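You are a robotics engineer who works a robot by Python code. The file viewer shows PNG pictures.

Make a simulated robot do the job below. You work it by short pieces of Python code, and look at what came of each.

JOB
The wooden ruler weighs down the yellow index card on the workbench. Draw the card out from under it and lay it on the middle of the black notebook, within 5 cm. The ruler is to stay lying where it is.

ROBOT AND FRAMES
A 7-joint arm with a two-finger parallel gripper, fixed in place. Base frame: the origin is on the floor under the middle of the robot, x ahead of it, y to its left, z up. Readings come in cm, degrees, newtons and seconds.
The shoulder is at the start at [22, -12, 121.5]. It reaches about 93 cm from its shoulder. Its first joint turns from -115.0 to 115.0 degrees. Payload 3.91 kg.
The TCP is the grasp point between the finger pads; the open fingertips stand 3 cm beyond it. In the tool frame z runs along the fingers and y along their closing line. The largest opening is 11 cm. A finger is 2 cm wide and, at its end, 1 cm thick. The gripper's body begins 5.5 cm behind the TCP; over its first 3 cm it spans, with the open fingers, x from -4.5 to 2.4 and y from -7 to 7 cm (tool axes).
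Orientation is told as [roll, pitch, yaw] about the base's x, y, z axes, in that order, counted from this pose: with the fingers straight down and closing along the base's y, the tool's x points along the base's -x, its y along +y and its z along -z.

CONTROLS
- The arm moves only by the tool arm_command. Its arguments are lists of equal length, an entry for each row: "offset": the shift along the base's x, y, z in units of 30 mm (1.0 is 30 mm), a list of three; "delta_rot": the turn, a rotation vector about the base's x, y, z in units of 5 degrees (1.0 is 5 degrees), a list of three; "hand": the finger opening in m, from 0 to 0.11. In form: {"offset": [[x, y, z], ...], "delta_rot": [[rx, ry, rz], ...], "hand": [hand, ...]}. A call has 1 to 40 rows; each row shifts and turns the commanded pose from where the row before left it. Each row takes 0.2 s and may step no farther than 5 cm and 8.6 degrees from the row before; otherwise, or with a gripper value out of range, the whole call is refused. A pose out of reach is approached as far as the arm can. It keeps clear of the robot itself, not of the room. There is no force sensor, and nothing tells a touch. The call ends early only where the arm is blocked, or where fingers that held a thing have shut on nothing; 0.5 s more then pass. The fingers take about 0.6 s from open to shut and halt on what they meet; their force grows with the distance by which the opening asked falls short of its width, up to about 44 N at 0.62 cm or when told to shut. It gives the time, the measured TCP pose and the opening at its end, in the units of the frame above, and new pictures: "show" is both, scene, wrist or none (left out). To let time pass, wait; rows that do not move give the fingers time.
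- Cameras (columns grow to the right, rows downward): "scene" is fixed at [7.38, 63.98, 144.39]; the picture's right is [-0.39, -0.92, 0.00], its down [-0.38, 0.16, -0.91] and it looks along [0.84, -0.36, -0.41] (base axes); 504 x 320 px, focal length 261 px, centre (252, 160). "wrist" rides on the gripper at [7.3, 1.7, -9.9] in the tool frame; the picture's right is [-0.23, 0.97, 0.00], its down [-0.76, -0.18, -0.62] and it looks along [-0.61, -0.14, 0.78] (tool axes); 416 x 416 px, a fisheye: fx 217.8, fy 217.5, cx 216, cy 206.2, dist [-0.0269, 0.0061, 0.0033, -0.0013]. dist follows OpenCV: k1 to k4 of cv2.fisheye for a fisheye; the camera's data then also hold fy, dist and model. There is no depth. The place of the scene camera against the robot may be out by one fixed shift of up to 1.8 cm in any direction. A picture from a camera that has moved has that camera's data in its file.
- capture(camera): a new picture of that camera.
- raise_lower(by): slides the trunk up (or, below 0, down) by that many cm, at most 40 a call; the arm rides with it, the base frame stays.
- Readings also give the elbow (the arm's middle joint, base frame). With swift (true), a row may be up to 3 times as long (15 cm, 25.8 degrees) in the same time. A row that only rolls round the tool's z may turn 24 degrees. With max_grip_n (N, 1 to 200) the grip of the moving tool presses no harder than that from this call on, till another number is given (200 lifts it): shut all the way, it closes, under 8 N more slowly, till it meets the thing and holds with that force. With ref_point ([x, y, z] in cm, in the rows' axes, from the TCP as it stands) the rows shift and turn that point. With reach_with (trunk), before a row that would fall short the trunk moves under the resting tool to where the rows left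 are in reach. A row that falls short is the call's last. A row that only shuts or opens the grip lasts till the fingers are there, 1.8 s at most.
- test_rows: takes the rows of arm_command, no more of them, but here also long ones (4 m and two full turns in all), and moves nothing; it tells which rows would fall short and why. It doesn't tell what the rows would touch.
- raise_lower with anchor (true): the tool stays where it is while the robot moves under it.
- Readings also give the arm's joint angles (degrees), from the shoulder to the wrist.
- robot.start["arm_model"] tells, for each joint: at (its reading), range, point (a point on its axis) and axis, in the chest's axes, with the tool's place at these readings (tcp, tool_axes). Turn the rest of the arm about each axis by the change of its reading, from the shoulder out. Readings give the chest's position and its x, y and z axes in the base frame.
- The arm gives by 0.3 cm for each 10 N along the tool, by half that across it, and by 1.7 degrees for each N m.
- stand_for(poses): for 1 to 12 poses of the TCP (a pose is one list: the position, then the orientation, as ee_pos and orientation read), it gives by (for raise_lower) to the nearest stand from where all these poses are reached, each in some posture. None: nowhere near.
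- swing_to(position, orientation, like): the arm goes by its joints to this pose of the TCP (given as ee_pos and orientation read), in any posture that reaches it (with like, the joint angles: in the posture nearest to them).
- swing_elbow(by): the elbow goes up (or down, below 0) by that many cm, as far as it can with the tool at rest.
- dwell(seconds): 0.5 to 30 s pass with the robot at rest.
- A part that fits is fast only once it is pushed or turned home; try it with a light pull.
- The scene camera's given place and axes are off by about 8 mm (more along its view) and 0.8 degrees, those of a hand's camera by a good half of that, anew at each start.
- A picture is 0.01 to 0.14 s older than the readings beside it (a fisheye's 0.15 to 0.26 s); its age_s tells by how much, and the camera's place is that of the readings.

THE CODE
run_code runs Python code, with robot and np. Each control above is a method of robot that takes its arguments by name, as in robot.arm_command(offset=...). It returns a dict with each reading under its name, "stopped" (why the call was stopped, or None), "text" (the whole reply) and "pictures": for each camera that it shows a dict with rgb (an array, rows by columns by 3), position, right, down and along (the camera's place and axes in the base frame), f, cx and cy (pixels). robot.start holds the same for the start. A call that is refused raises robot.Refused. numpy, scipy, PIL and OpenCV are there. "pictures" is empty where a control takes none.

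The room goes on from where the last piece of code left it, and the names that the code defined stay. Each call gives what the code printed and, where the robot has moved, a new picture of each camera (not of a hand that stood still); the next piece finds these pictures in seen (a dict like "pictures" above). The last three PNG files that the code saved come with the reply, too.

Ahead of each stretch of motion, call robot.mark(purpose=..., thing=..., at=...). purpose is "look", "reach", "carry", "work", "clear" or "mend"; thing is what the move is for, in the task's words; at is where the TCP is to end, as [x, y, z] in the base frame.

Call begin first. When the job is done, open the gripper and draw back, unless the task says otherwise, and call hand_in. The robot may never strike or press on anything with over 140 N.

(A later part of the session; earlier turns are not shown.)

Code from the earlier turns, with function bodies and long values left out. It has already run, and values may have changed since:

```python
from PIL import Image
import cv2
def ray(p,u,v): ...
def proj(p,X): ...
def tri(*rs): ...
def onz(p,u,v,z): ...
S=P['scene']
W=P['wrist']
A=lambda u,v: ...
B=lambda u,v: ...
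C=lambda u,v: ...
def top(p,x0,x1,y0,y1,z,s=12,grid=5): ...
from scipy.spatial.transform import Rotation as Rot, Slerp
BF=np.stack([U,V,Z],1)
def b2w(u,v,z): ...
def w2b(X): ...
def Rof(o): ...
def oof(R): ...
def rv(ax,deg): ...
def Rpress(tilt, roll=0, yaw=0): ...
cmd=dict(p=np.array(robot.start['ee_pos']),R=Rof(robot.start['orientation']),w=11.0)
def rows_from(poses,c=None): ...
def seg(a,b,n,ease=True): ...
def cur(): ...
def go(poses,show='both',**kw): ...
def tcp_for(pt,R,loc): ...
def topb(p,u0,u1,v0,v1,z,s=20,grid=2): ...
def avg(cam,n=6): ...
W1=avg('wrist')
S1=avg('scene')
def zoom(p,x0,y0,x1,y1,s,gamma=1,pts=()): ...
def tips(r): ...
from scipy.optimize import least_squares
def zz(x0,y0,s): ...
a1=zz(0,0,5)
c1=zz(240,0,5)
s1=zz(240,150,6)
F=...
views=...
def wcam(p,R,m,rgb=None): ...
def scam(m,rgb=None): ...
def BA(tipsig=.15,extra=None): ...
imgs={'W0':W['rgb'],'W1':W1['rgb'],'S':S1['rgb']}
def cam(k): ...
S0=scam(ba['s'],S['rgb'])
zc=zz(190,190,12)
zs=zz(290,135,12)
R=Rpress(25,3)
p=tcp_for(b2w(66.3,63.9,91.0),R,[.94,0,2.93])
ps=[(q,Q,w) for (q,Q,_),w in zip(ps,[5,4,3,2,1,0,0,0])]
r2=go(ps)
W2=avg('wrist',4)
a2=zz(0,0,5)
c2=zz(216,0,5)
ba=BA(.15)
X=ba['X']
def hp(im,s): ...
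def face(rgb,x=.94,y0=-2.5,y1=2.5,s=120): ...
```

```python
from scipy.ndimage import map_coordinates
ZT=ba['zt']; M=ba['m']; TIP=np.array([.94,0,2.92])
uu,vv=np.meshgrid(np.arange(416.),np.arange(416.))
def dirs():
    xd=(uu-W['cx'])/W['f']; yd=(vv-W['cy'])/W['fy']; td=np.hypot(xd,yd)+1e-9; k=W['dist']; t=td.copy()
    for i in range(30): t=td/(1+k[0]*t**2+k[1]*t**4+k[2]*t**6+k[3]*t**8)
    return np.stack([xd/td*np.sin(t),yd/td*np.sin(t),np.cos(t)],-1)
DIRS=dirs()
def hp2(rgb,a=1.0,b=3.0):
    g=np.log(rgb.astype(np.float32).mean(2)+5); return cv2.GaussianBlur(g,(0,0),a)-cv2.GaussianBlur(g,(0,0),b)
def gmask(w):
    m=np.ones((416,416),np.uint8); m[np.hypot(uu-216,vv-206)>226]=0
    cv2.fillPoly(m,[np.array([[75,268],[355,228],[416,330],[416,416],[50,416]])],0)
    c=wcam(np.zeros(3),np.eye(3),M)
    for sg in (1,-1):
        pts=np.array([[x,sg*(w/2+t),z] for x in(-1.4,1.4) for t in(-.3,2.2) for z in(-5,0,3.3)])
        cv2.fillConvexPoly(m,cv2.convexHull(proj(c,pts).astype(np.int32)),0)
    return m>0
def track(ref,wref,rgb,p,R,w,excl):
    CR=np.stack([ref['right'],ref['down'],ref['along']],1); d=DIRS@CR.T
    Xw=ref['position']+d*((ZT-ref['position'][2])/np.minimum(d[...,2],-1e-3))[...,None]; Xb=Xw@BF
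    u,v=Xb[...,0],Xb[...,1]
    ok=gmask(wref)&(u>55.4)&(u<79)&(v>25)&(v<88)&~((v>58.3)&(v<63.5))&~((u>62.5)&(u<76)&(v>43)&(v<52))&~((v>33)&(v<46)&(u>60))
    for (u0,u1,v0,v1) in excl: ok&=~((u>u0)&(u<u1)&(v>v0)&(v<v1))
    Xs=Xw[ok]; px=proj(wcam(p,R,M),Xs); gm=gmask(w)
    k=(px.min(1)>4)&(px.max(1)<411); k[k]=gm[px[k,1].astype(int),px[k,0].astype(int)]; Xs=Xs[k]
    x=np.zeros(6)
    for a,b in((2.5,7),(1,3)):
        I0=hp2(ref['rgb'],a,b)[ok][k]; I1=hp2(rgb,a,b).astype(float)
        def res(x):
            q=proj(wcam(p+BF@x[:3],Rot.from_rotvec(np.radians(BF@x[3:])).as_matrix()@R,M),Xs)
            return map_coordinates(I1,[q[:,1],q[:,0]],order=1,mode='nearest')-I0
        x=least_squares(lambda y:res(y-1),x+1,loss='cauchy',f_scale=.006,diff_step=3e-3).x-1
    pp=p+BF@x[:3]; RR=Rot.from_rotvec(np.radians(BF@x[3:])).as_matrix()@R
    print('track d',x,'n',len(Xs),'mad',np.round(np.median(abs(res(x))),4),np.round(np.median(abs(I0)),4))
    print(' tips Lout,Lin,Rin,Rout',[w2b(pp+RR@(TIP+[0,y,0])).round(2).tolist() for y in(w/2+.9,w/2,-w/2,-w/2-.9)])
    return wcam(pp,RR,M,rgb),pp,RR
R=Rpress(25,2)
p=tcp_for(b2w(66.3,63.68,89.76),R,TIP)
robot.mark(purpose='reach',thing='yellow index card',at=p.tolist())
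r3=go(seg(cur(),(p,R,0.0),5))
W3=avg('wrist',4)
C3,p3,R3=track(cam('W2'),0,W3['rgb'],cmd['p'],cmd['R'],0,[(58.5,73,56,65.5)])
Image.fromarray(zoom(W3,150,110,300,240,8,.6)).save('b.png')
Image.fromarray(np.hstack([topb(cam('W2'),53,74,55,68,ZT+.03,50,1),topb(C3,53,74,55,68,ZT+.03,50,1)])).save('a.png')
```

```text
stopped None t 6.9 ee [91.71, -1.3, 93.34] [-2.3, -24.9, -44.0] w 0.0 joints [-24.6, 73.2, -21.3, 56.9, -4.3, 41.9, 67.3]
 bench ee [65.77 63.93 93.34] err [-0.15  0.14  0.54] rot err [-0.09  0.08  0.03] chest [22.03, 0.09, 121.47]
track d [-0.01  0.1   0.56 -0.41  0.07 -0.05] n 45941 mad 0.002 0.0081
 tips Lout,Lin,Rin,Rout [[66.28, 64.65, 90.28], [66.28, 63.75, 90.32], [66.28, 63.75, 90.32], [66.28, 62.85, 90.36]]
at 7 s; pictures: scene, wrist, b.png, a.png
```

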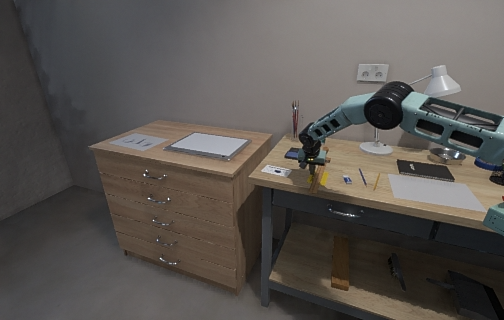

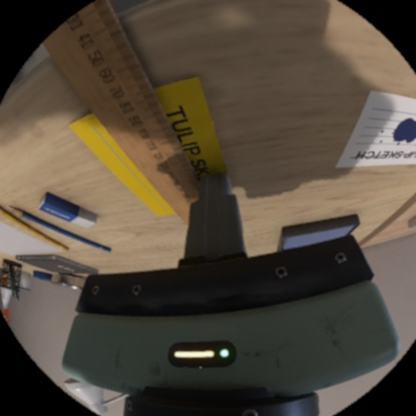

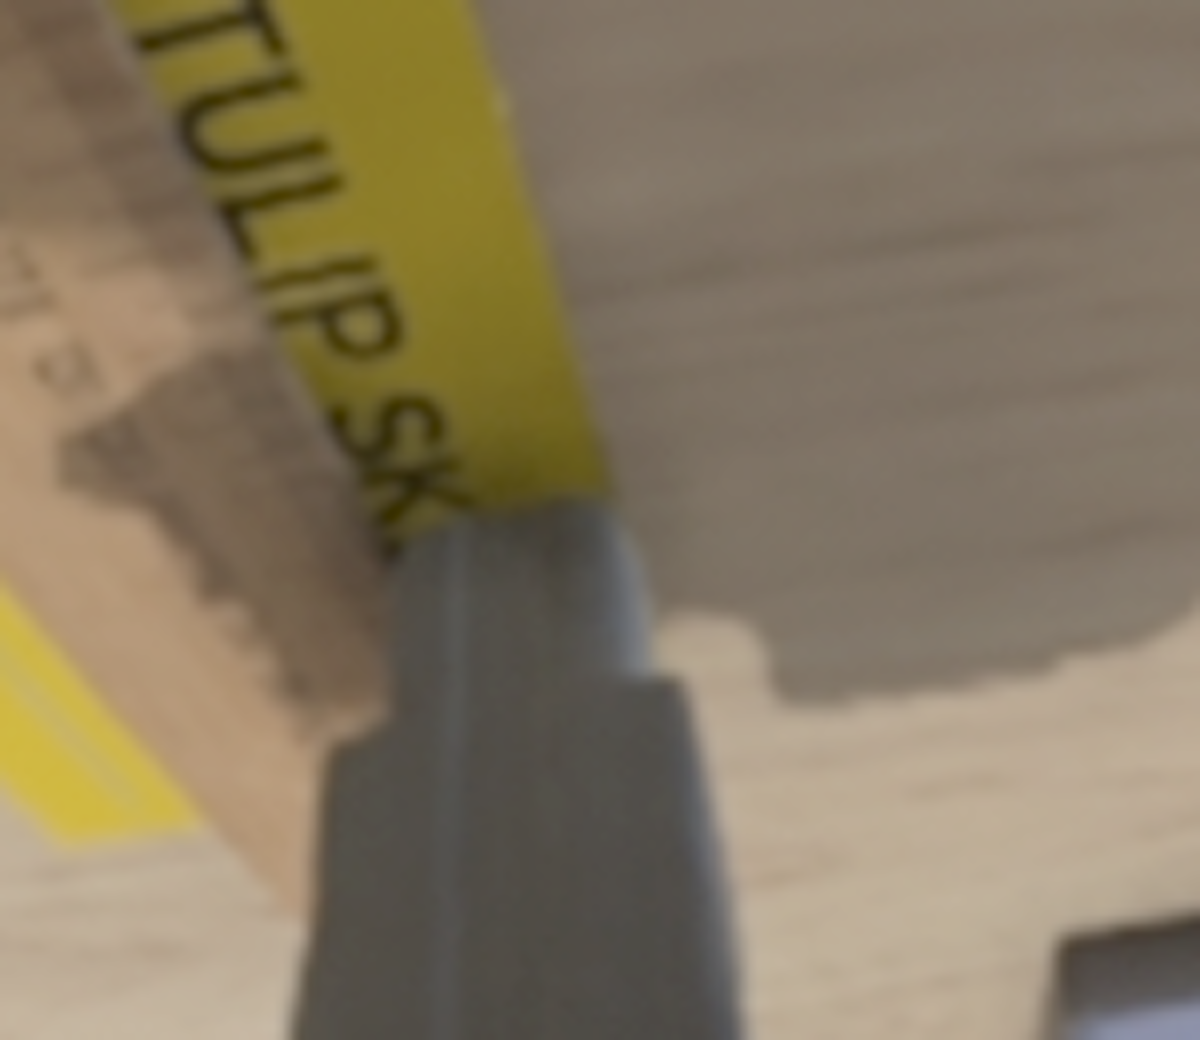

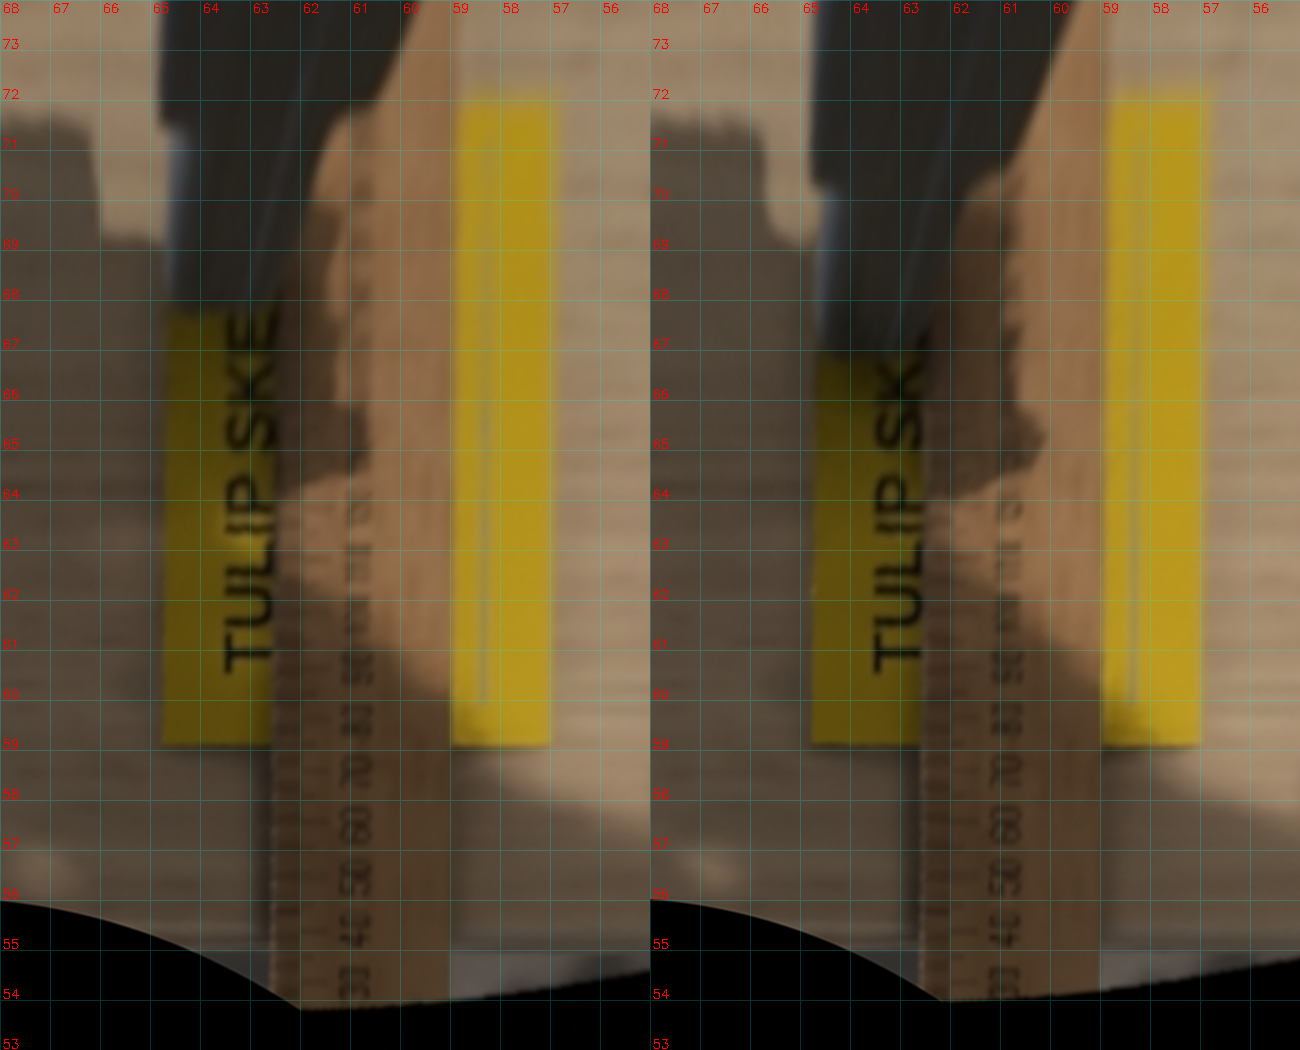

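```python
def shift(c0,c1,box,z,s=40,rng=.5):
    u0,u1,v0,v1=box
    a=hp(topb(c0,u0-1,u1+1,v0-1,v1+1,z,s,0),s)[s:-s,s:-s]; b=hp(topb(c1,u0-1-rng,u1+1+rng,v0-1-rng,v1+1+rng,z,s,0),s)[s:-s,s:-s]
    m=cv2.matchTemplate(b,a,cv2.TM_CCOEFF_NORMED); i,j=np.unravel_index(m.argmax(),m.shape)
    def sub(a,b,c): return .5*(a-c)/(a-2*b+c)
    di=sub(*m[i-1:i+2,j]) if 0<i<m.shape[0]-1 else 0; dj=sub(*m[i,j-1:j+2]) if 0<j<m.shape[1]-1 else 0
    return np.round([rng-(i+di)/s,rng-(j+dj)/s,m.max()],3).tolist()
for n,box,z in [('ruler num',(55,59.5,60.4,61.6),90.28),('ruler num2',(60.5,63.5,60.4,61.6),90.28),('ruler ticks',(55,59,61.6,62.4),90.15),('ruler R edge',(58.5,70,58.9,59.6),90.28),('text',(60.2,65,62.75,63.8),89.87),('cardNL',(58.7,60,64,65.2),89.87),('cardNR',(58.7,61,56.5,58.7),89.87),('white',(61,69,74,80),89.87),('wood',(56.5,66,66,72),89.84),('wood R',(58,70,52,56),89.84)]:
    print(n,'W2->W3',shift(cam('W2'),C3,box,z),'W1->W2',shift(cam('W1'),cam('W2'),box,z))
Image.fromarray(np.vstack([face(W2['rgb'],y0=-5,y1=5),face(W3['rgb'],y0=-5,y1=5)])).save('b.png')
S3=avg('scene',4)
Image.fromarray(zoom(S3,295,150,345,200,18,.7,proj(cam('S'),np.array([p3+R3@(TIP+[0,y,0]) for y in(-.9,.9)])))).save('a.png')
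```

```text
ruler num W2->W3 [0.006, 0.013, 0.994] W1->W2 [-0.045, 0.006, 0.876]
ruler num2 W2->W3 [0.026, -0.004, 0.918] W1->W2 [-0.031, 0.015, 0.856]
ruler ticks W2->W3 [0.006, 0.013, 0.989] W1->W2 [-0.076, -0.034, 0.862]
ruler R edge W2->W3 [0.012, -0.0, 0.947] W1->W2 [-0.064, 0.024, 0.841]
text W2->W3 [0.01, 0.018, 0.969] W1->W2 [-0.016, -0.012, 0.822]
cardNL W2->W3 [0.019, 0.032, 0.986] W1->W2 [0.002, -0.047, 0.9]
cardNR W2->W3 [0.003, -0.028, 0.929] W1->W2 [-0.132, -0.007, 0.814]
white W2->W3 [0.417, -0.5, 0.692] W1->W2 [-0.005, -0.043, 0.523]
wood W2->W3 [-0.012, -0.479, 0.868] W1->W2 [0.003, -0.051, 0.624]
wood R W2->W3 [0.003, 0.013, 0.972] W1->W2 [-0.059, 0.062, 0.878]
at 7 s; pictures: b.png, a.png
```

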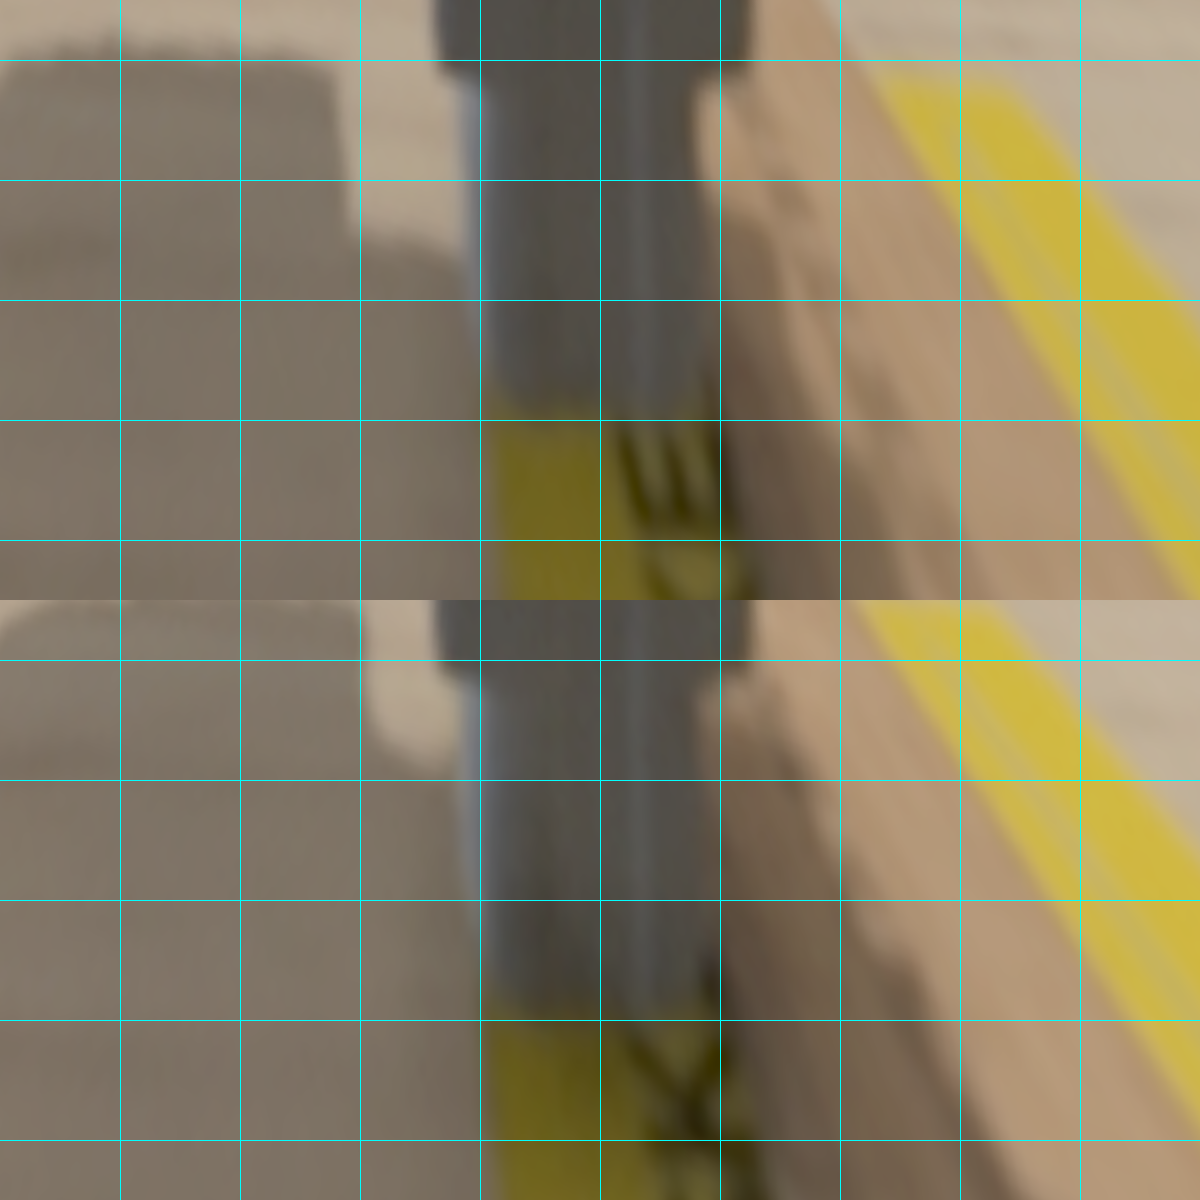

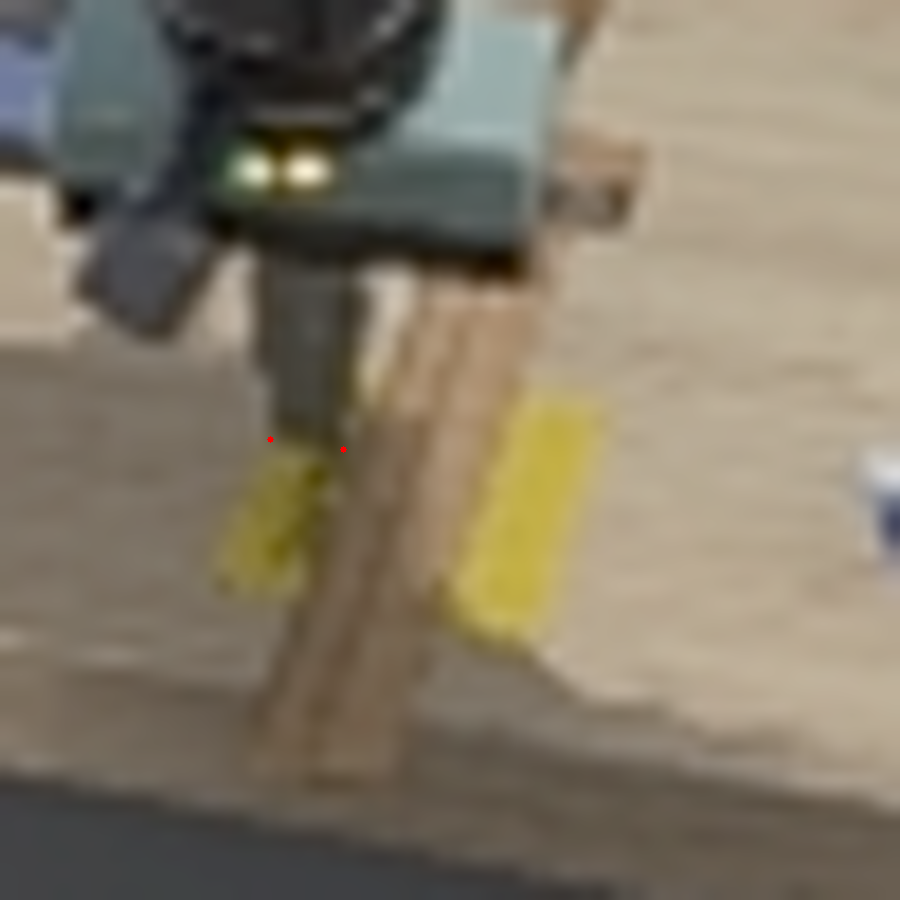

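```python
def pose(u,v,z,roll,w,tilt=25,yaw=0,y=0):
    R=Rpress(tilt,roll,yaw); return (tcp_for(b2w(u,v,z),R,TIP+[0,y,0]),R,w)
ps=[pose(66.3,63.7,90.3,2,0),pose(66.3,63.75,90.6,2,0),pose(66.3,64.02,90.6,1.5,0),pose(66.3,64.08,90.35,1.5,0),pose(66.3,64.08,90.0,1.5,0),pose(66.3,64.08,89.8,1.5,0)]
robot.mark(purpose='mend',thing='yellow index card',at=ps[-1][0].tolist())
r4=go(ps)
W4=avg('wrist',4)
C4,p4,R4=track(cam('W2'),0,W4['rgb'],cmd['p'],cmd['R'],0,[])
Image.fromarray(zoom(W4,150,110,300,240,8,.6)).save('b.png')
Image.fromarray(np.hstack([topb(cam('W2'),53,74,55,68,ZT+.03,50,1),topb(C4,53,74,55,68,ZT+.03,50,1)])).save('a.png')
```

```text
stopped None t 8.3 ee [91.92, -1.1, 93.34] [-1.8, -25.1, -44.3] w 0.0 joints [-24.8, 73.2, -21.5, 56.9, -4.2, 41.4, 67.7]
 bench ee [65.78 64.22 93.34] err [-0.14  0.06  0.5 ] rot err [-0.13 -0.11 -0.06] chest [22.0, -0.06, 121.44]
track d [-0.03 -0.15  0.51  0.1  -0.04 -0.12] n 52989 mad 0.0022 0.008
 tips Lout,Lin,Rin,Rout [[66.27, 64.84, 90.29], [66.27, 63.94, 90.31], [66.27, 63.94, 90.31], [66.27, 63.04, 90.33]]
at 8 s; pictures: scene, wrist, b.png, a.png
```

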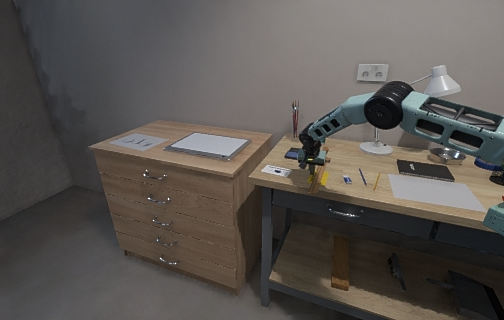

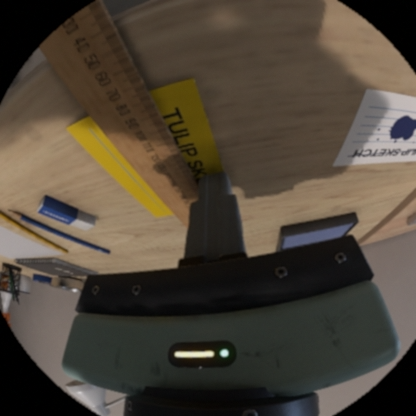

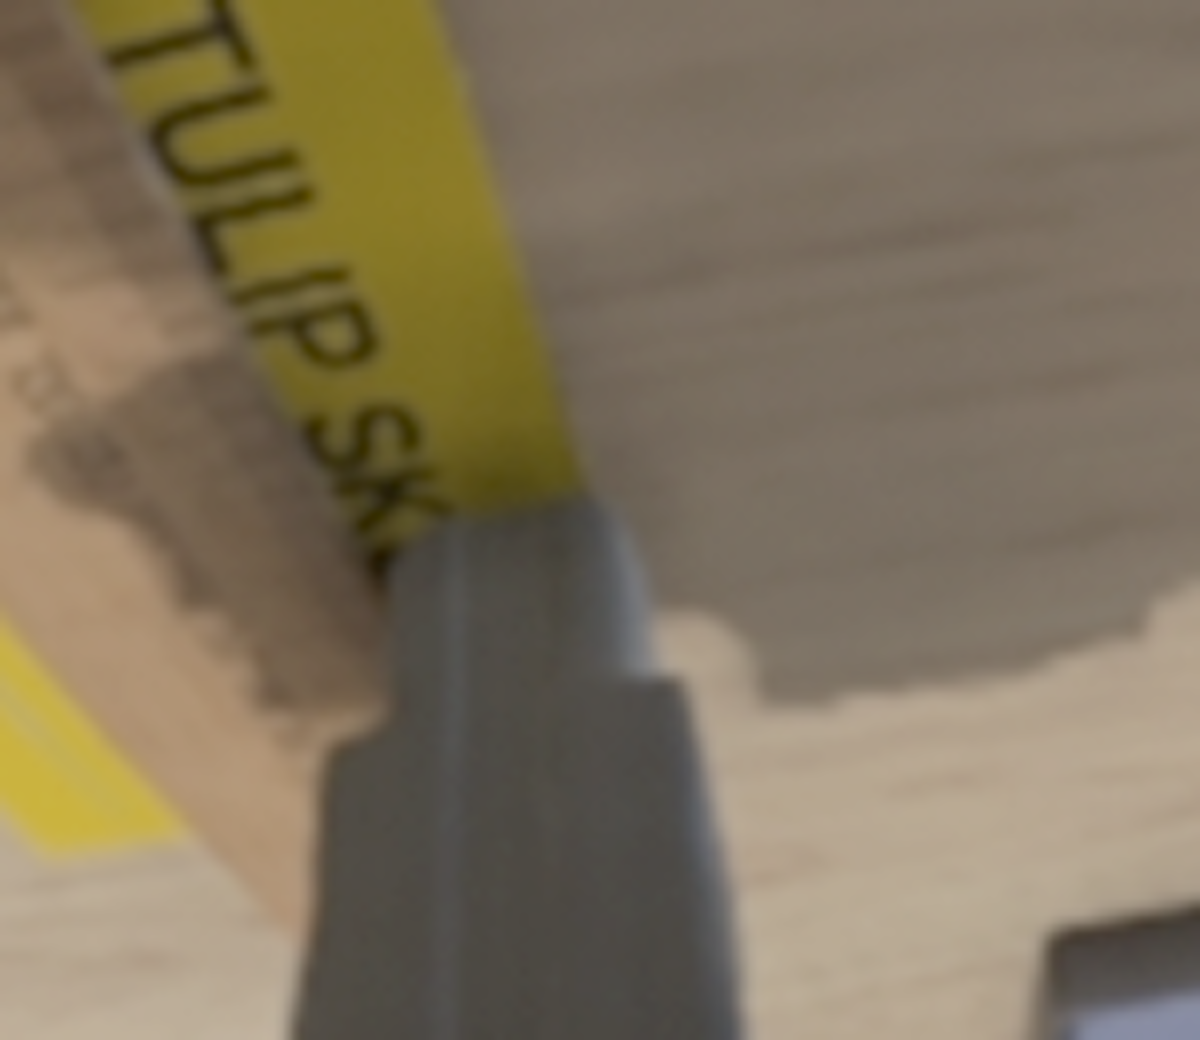

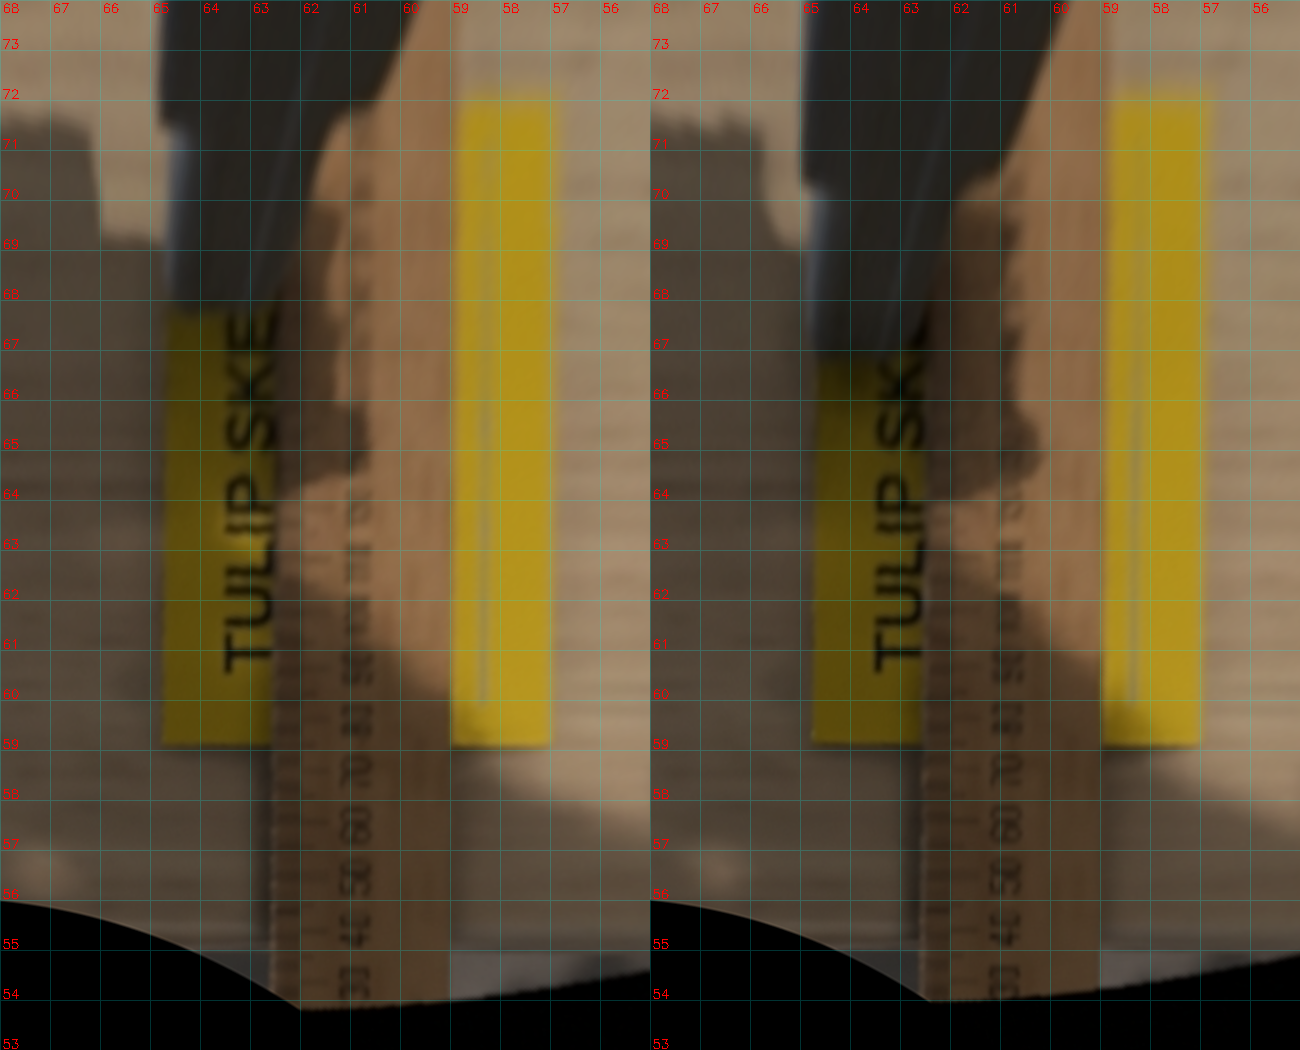

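```python
def spread(vc,w,roll,zl,u=66.3): # vc: centre of the tips, zl: height aim of the left outer corner
    return pose(u,vc+w/2+1,zl,roll,w,y=w/2+1)
ps=[]
for vc,wa,wc,roll in [(64.08,0,0,1.5),(64.08,0,.5,1.5),(64.08,.5,1.0,1.4),(64.28,1.0,1.5,1.3),(64.53,1.5,2.0,1.15),(64.78,2.0,2.0,1.0)]:
    q=spread(vc,wa,roll,90.08); ps.append((q[0],q[1],wc))
robot.mark(purpose='work',thing='yellow index card',at=ps[-1][0].tolist())
r5=go(ps)
W5=avg('wrist',4)
C5,p5,R5=track(cam('W2'),0,W5['rgb'],cmd['p'],cmd['R'],r5['width'],[(58,73,56,67.5)])
Image.fromarray(zoom(W5,150,110,300,240,8,.6)).save('b.png')
Image.fromarray(np.hstack([topb(cam('W2'),53,84,55,70,ZT+.03,36,1),topb(C5,53,84,55,70,ZT+.03,36,1)])).save('a.png')
```

```text
stopped None t 10.3 ee [92.22, -0.65, 93.37] [-1.6, -25.2, -44.3] w 2.01 joints [-24.7, 74.1, -21.4, 54.7, -4.1, 42.6, 67.8]
 bench ee [65.67 64.75 93.37] err [-0.25 -0.08  0.21] rot err [-0.45 -0.21  0.02] chest [22.03, -0.06, 121.41]
track d [-0.06 -0.41  0.17 -0.27 -0.09 -0.03] n 40543 mad 0.002 0.0086
 tips Lout,Lin,Rin,Rout [[66.24, 66.26, 90.25], [66.24, 65.36, 90.27], [66.24, 63.35, 90.31], [66.24, 62.45, 90.33]]
at 10 s; pictures: scene, wrist, b.png, a.png
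```

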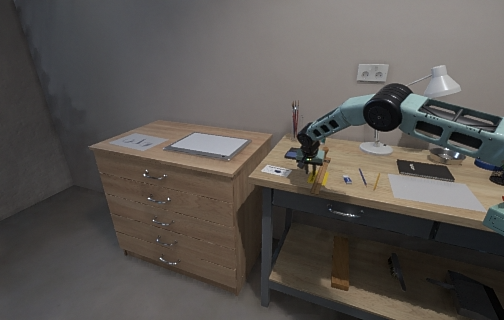

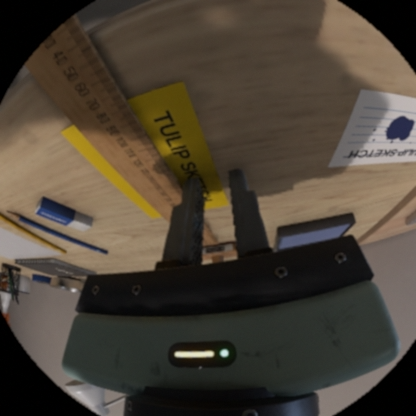

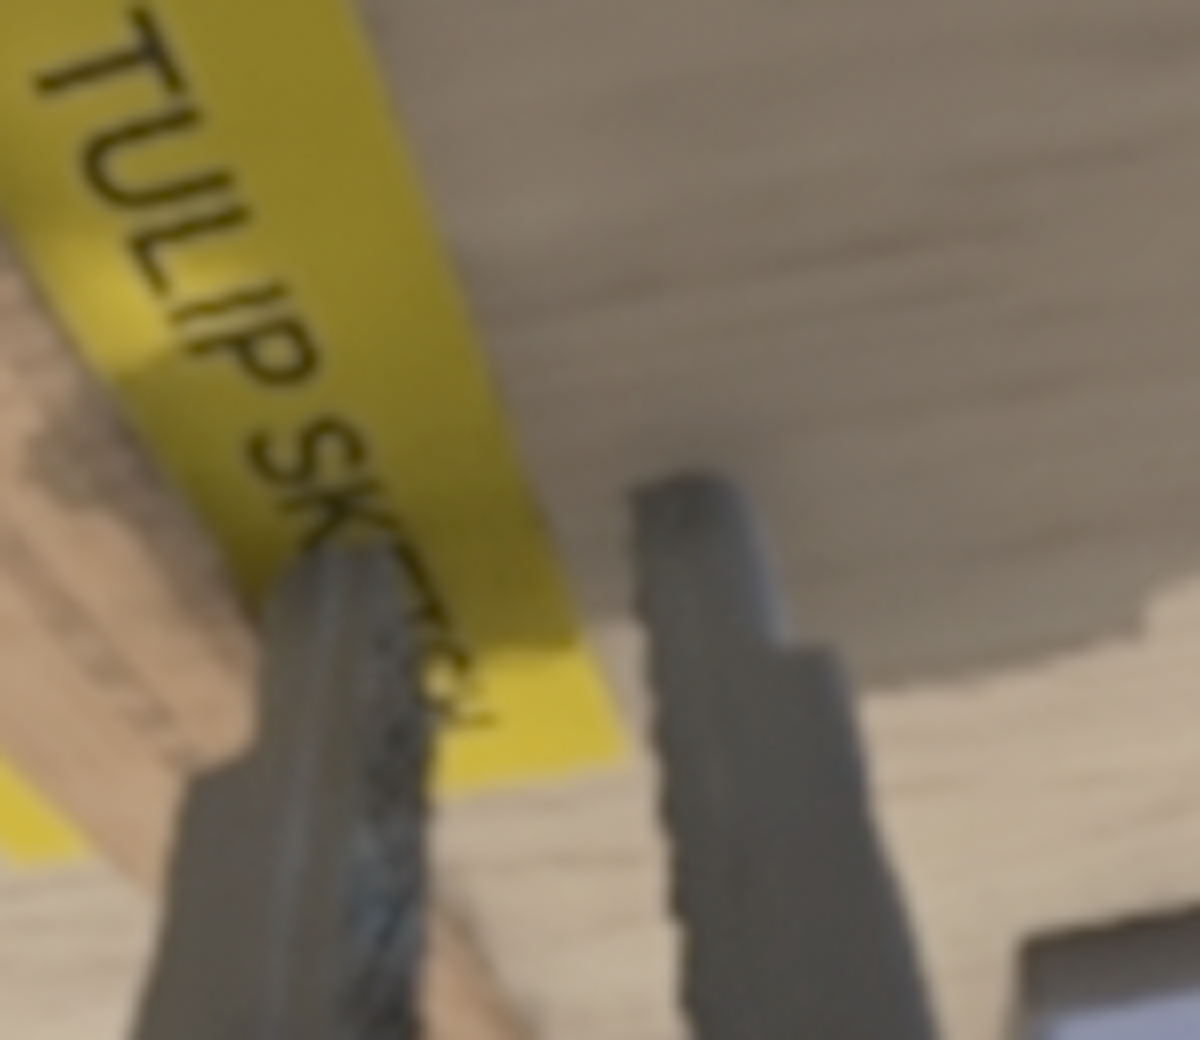

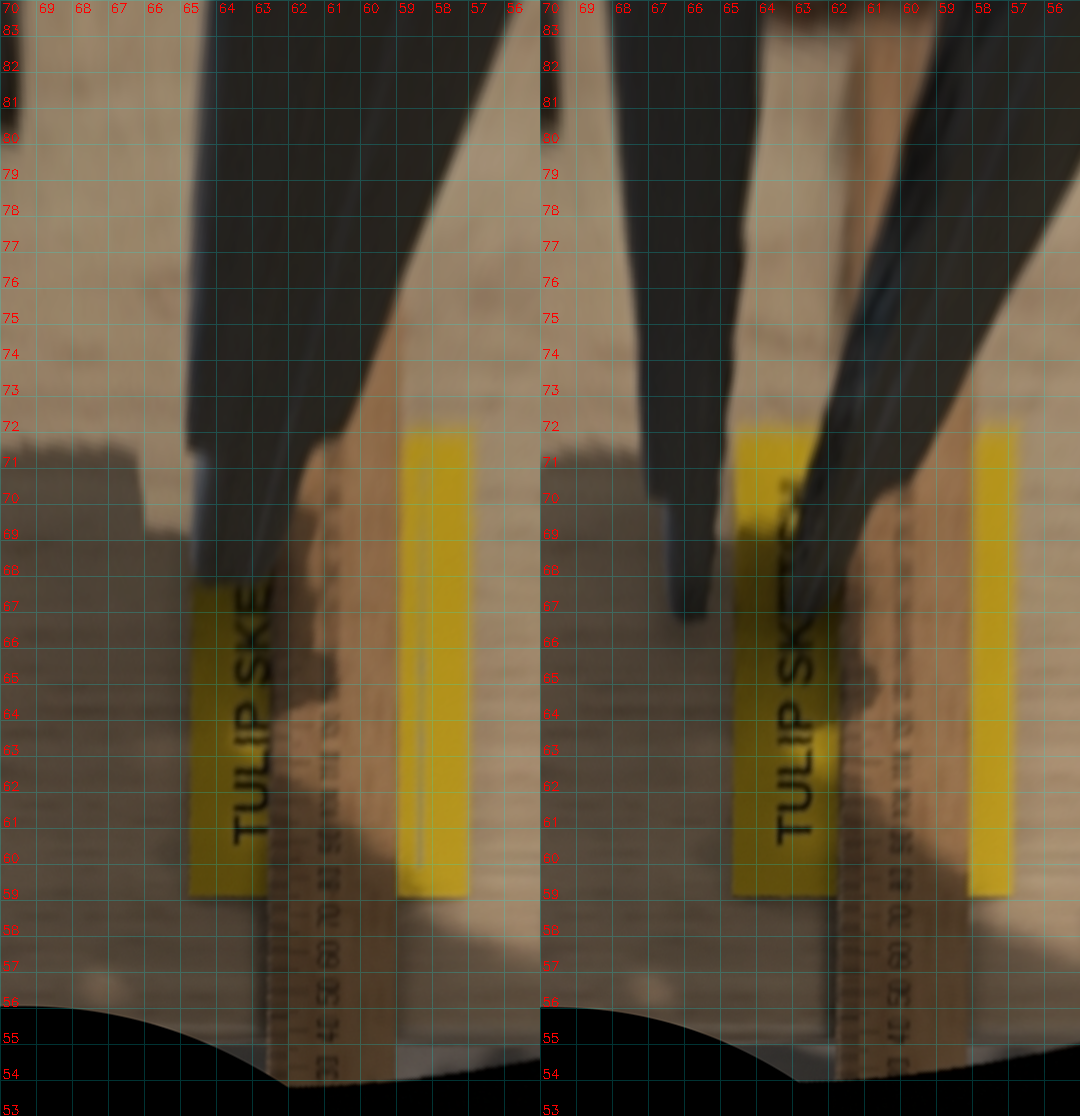

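```python
def lpose(vl,zl,roll,w,u=66.3,wc=None,yaw=0,tilt=25):
    q=pose(u,vl,zl,roll,w,y=w/2+1,yaw=yaw,tilt=tilt); return (q[0],q[1],w if wc is None else wc)
ps=[lpose(66.78,90.8,1,2),lpose(66.6,91.2,3,2,wc=0),lpose(65.0,91.3,6.5,0),lpose(64.5,91.2,10,0),lpose(64.3,91.0,12,0),lpose(64.3,90.7,12,0),lpose(64.3,90.35,12,0),lpose(64.3,90.05,12,0)]
print(robot.test_rows(**rows_from(ps+[lpose(66,90,12,0),lpose(71,90,1,6)]))['text'])
robot.mark(purpose='mend',thing='yellow index card',at=ps[-1][0].tolist())
r6=go(ps)
W6=avg('wrist',4)
C6,p6,R6=track(cam('W2'),0,W6['rgb'],cmd['p'],cmd['R'],r6['width'],[(50,83,57.4,63.5)])
Image.fromarray(zoom(W6,150,110,300,240,8,.6)).save('b.png')
Image.fromarray(np.hstack([topb(C5,53,84,55,70,ZT+.03,36,1),topb(C6,53,84,55,70,ZT+.03,36,1)])).save('a.png')
```

```text
every row is in reach
stopped None t 12.1 ee [91.73, -1.36, 93.38] [-13.0, -24.4, -39.5] w 0.0 joints [-24.4, 79.0, -22.8, 44.0, -6.2, 57.3, 65.6]
 bench ee [65.82 63.9  93.38] err [-0.09 -0.05  0.14] rot err [0.18 0.03 0.04] chest [22.04, -0.05, 121.42]
track d [-0.05 -0.11  0.23  0.39  0.22  0.02] n 49179 mad 0.0024 0.0078
 tips Lout,Lin,Rin,Rout [[66.23, 64.11, 90.3], [66.24, 63.23, 90.48], [66.24, 63.23, 90.48], [66.24, 62.35, 90.66]]
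at 12 s; pictures: scene, wrist, b.png, a.png
```

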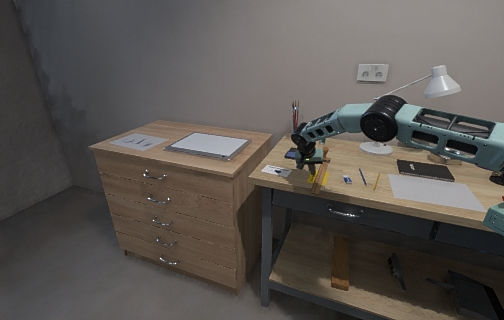

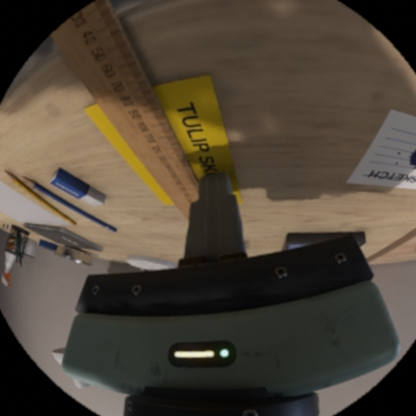

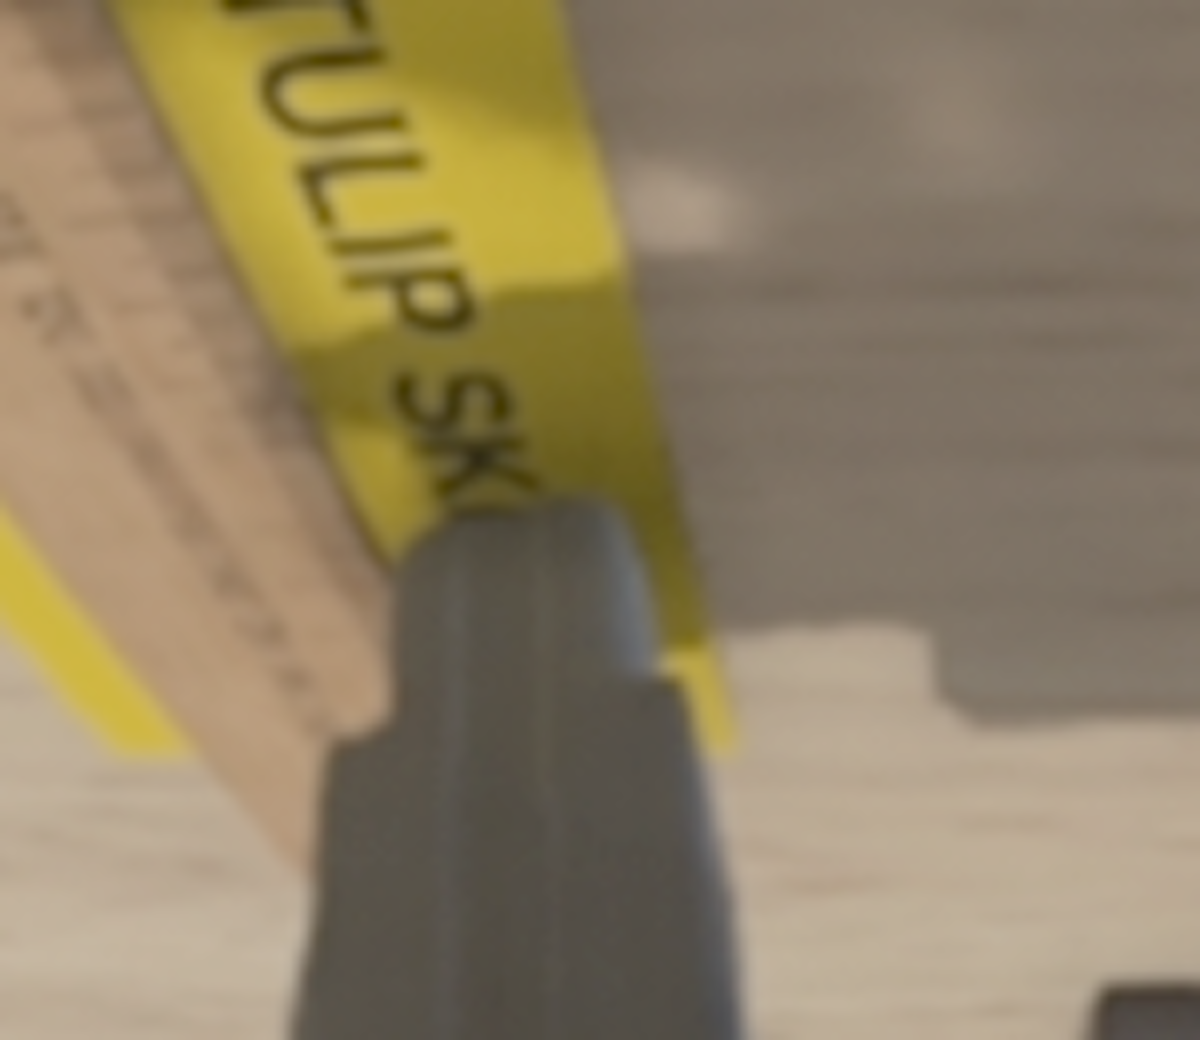

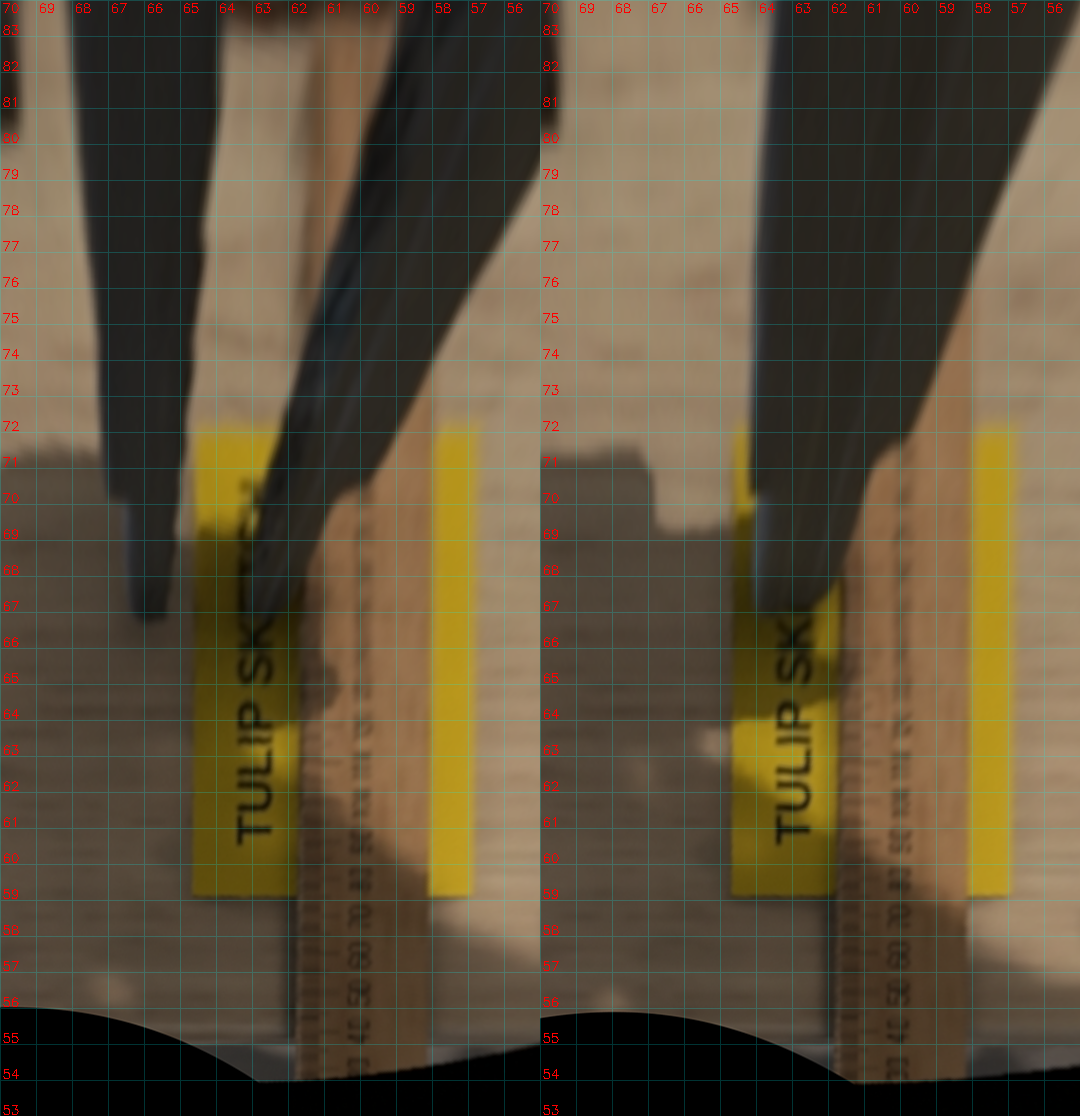

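```python
ps=[lpose(64.3+1.0*s,90.07,12-7*s,0) for s in (.12,.37,.63,.88,1)]
robot.mark(purpose='work',thing='yellow index card',at=ps[-1][0].tolist())
r7=go(ps)
W7=avg('wrist',4)
C7,p7,R7=track(cam('W2'),0,W7['rgb'],cmd['p'],cmd['R'],r7['width'],[(50,83,57.4,63.5),(58,73,56,67)])
Image.fromarray(zoom(W7,150,110,300,240,8,.6)).save('b.png')
Image.fromarray(np.hstack([topb(cam('W2'),53,84,55,76,ZT+.03,32,1),topb(C7,53,84,55,76,ZT+.03,32,1)])).save('a.png')
```

```text
stopped None t 13.5 ee [92.11, -0.9, 93.29] [-5.8, -24.9, -42.7] w 0.0 joints [-24.6, 75.9, -22.0, 50.6, -4.9, 48.2, 67.1]
 bench ee [65.77 64.5  93.29] err [-0.15 -0.07  0.1 ] rot err [-0.26 -0.01 -0.15] chest [22.03, -0.06, 121.41]
track d [ 0.02 -0.18  0.16 -0.52  0.04  0.02] n 42378 mad 0.0022 0.0083
 tips Lout,Lin,Rin,Rout [[66.32, 64.99, 90.24], [66.32, 64.09, 90.32], [66.32, 64.09, 90.32], [66.32, 63.2, 90.41]]
at 14 s; pictures: scene, wrist, b.png, a.png
```

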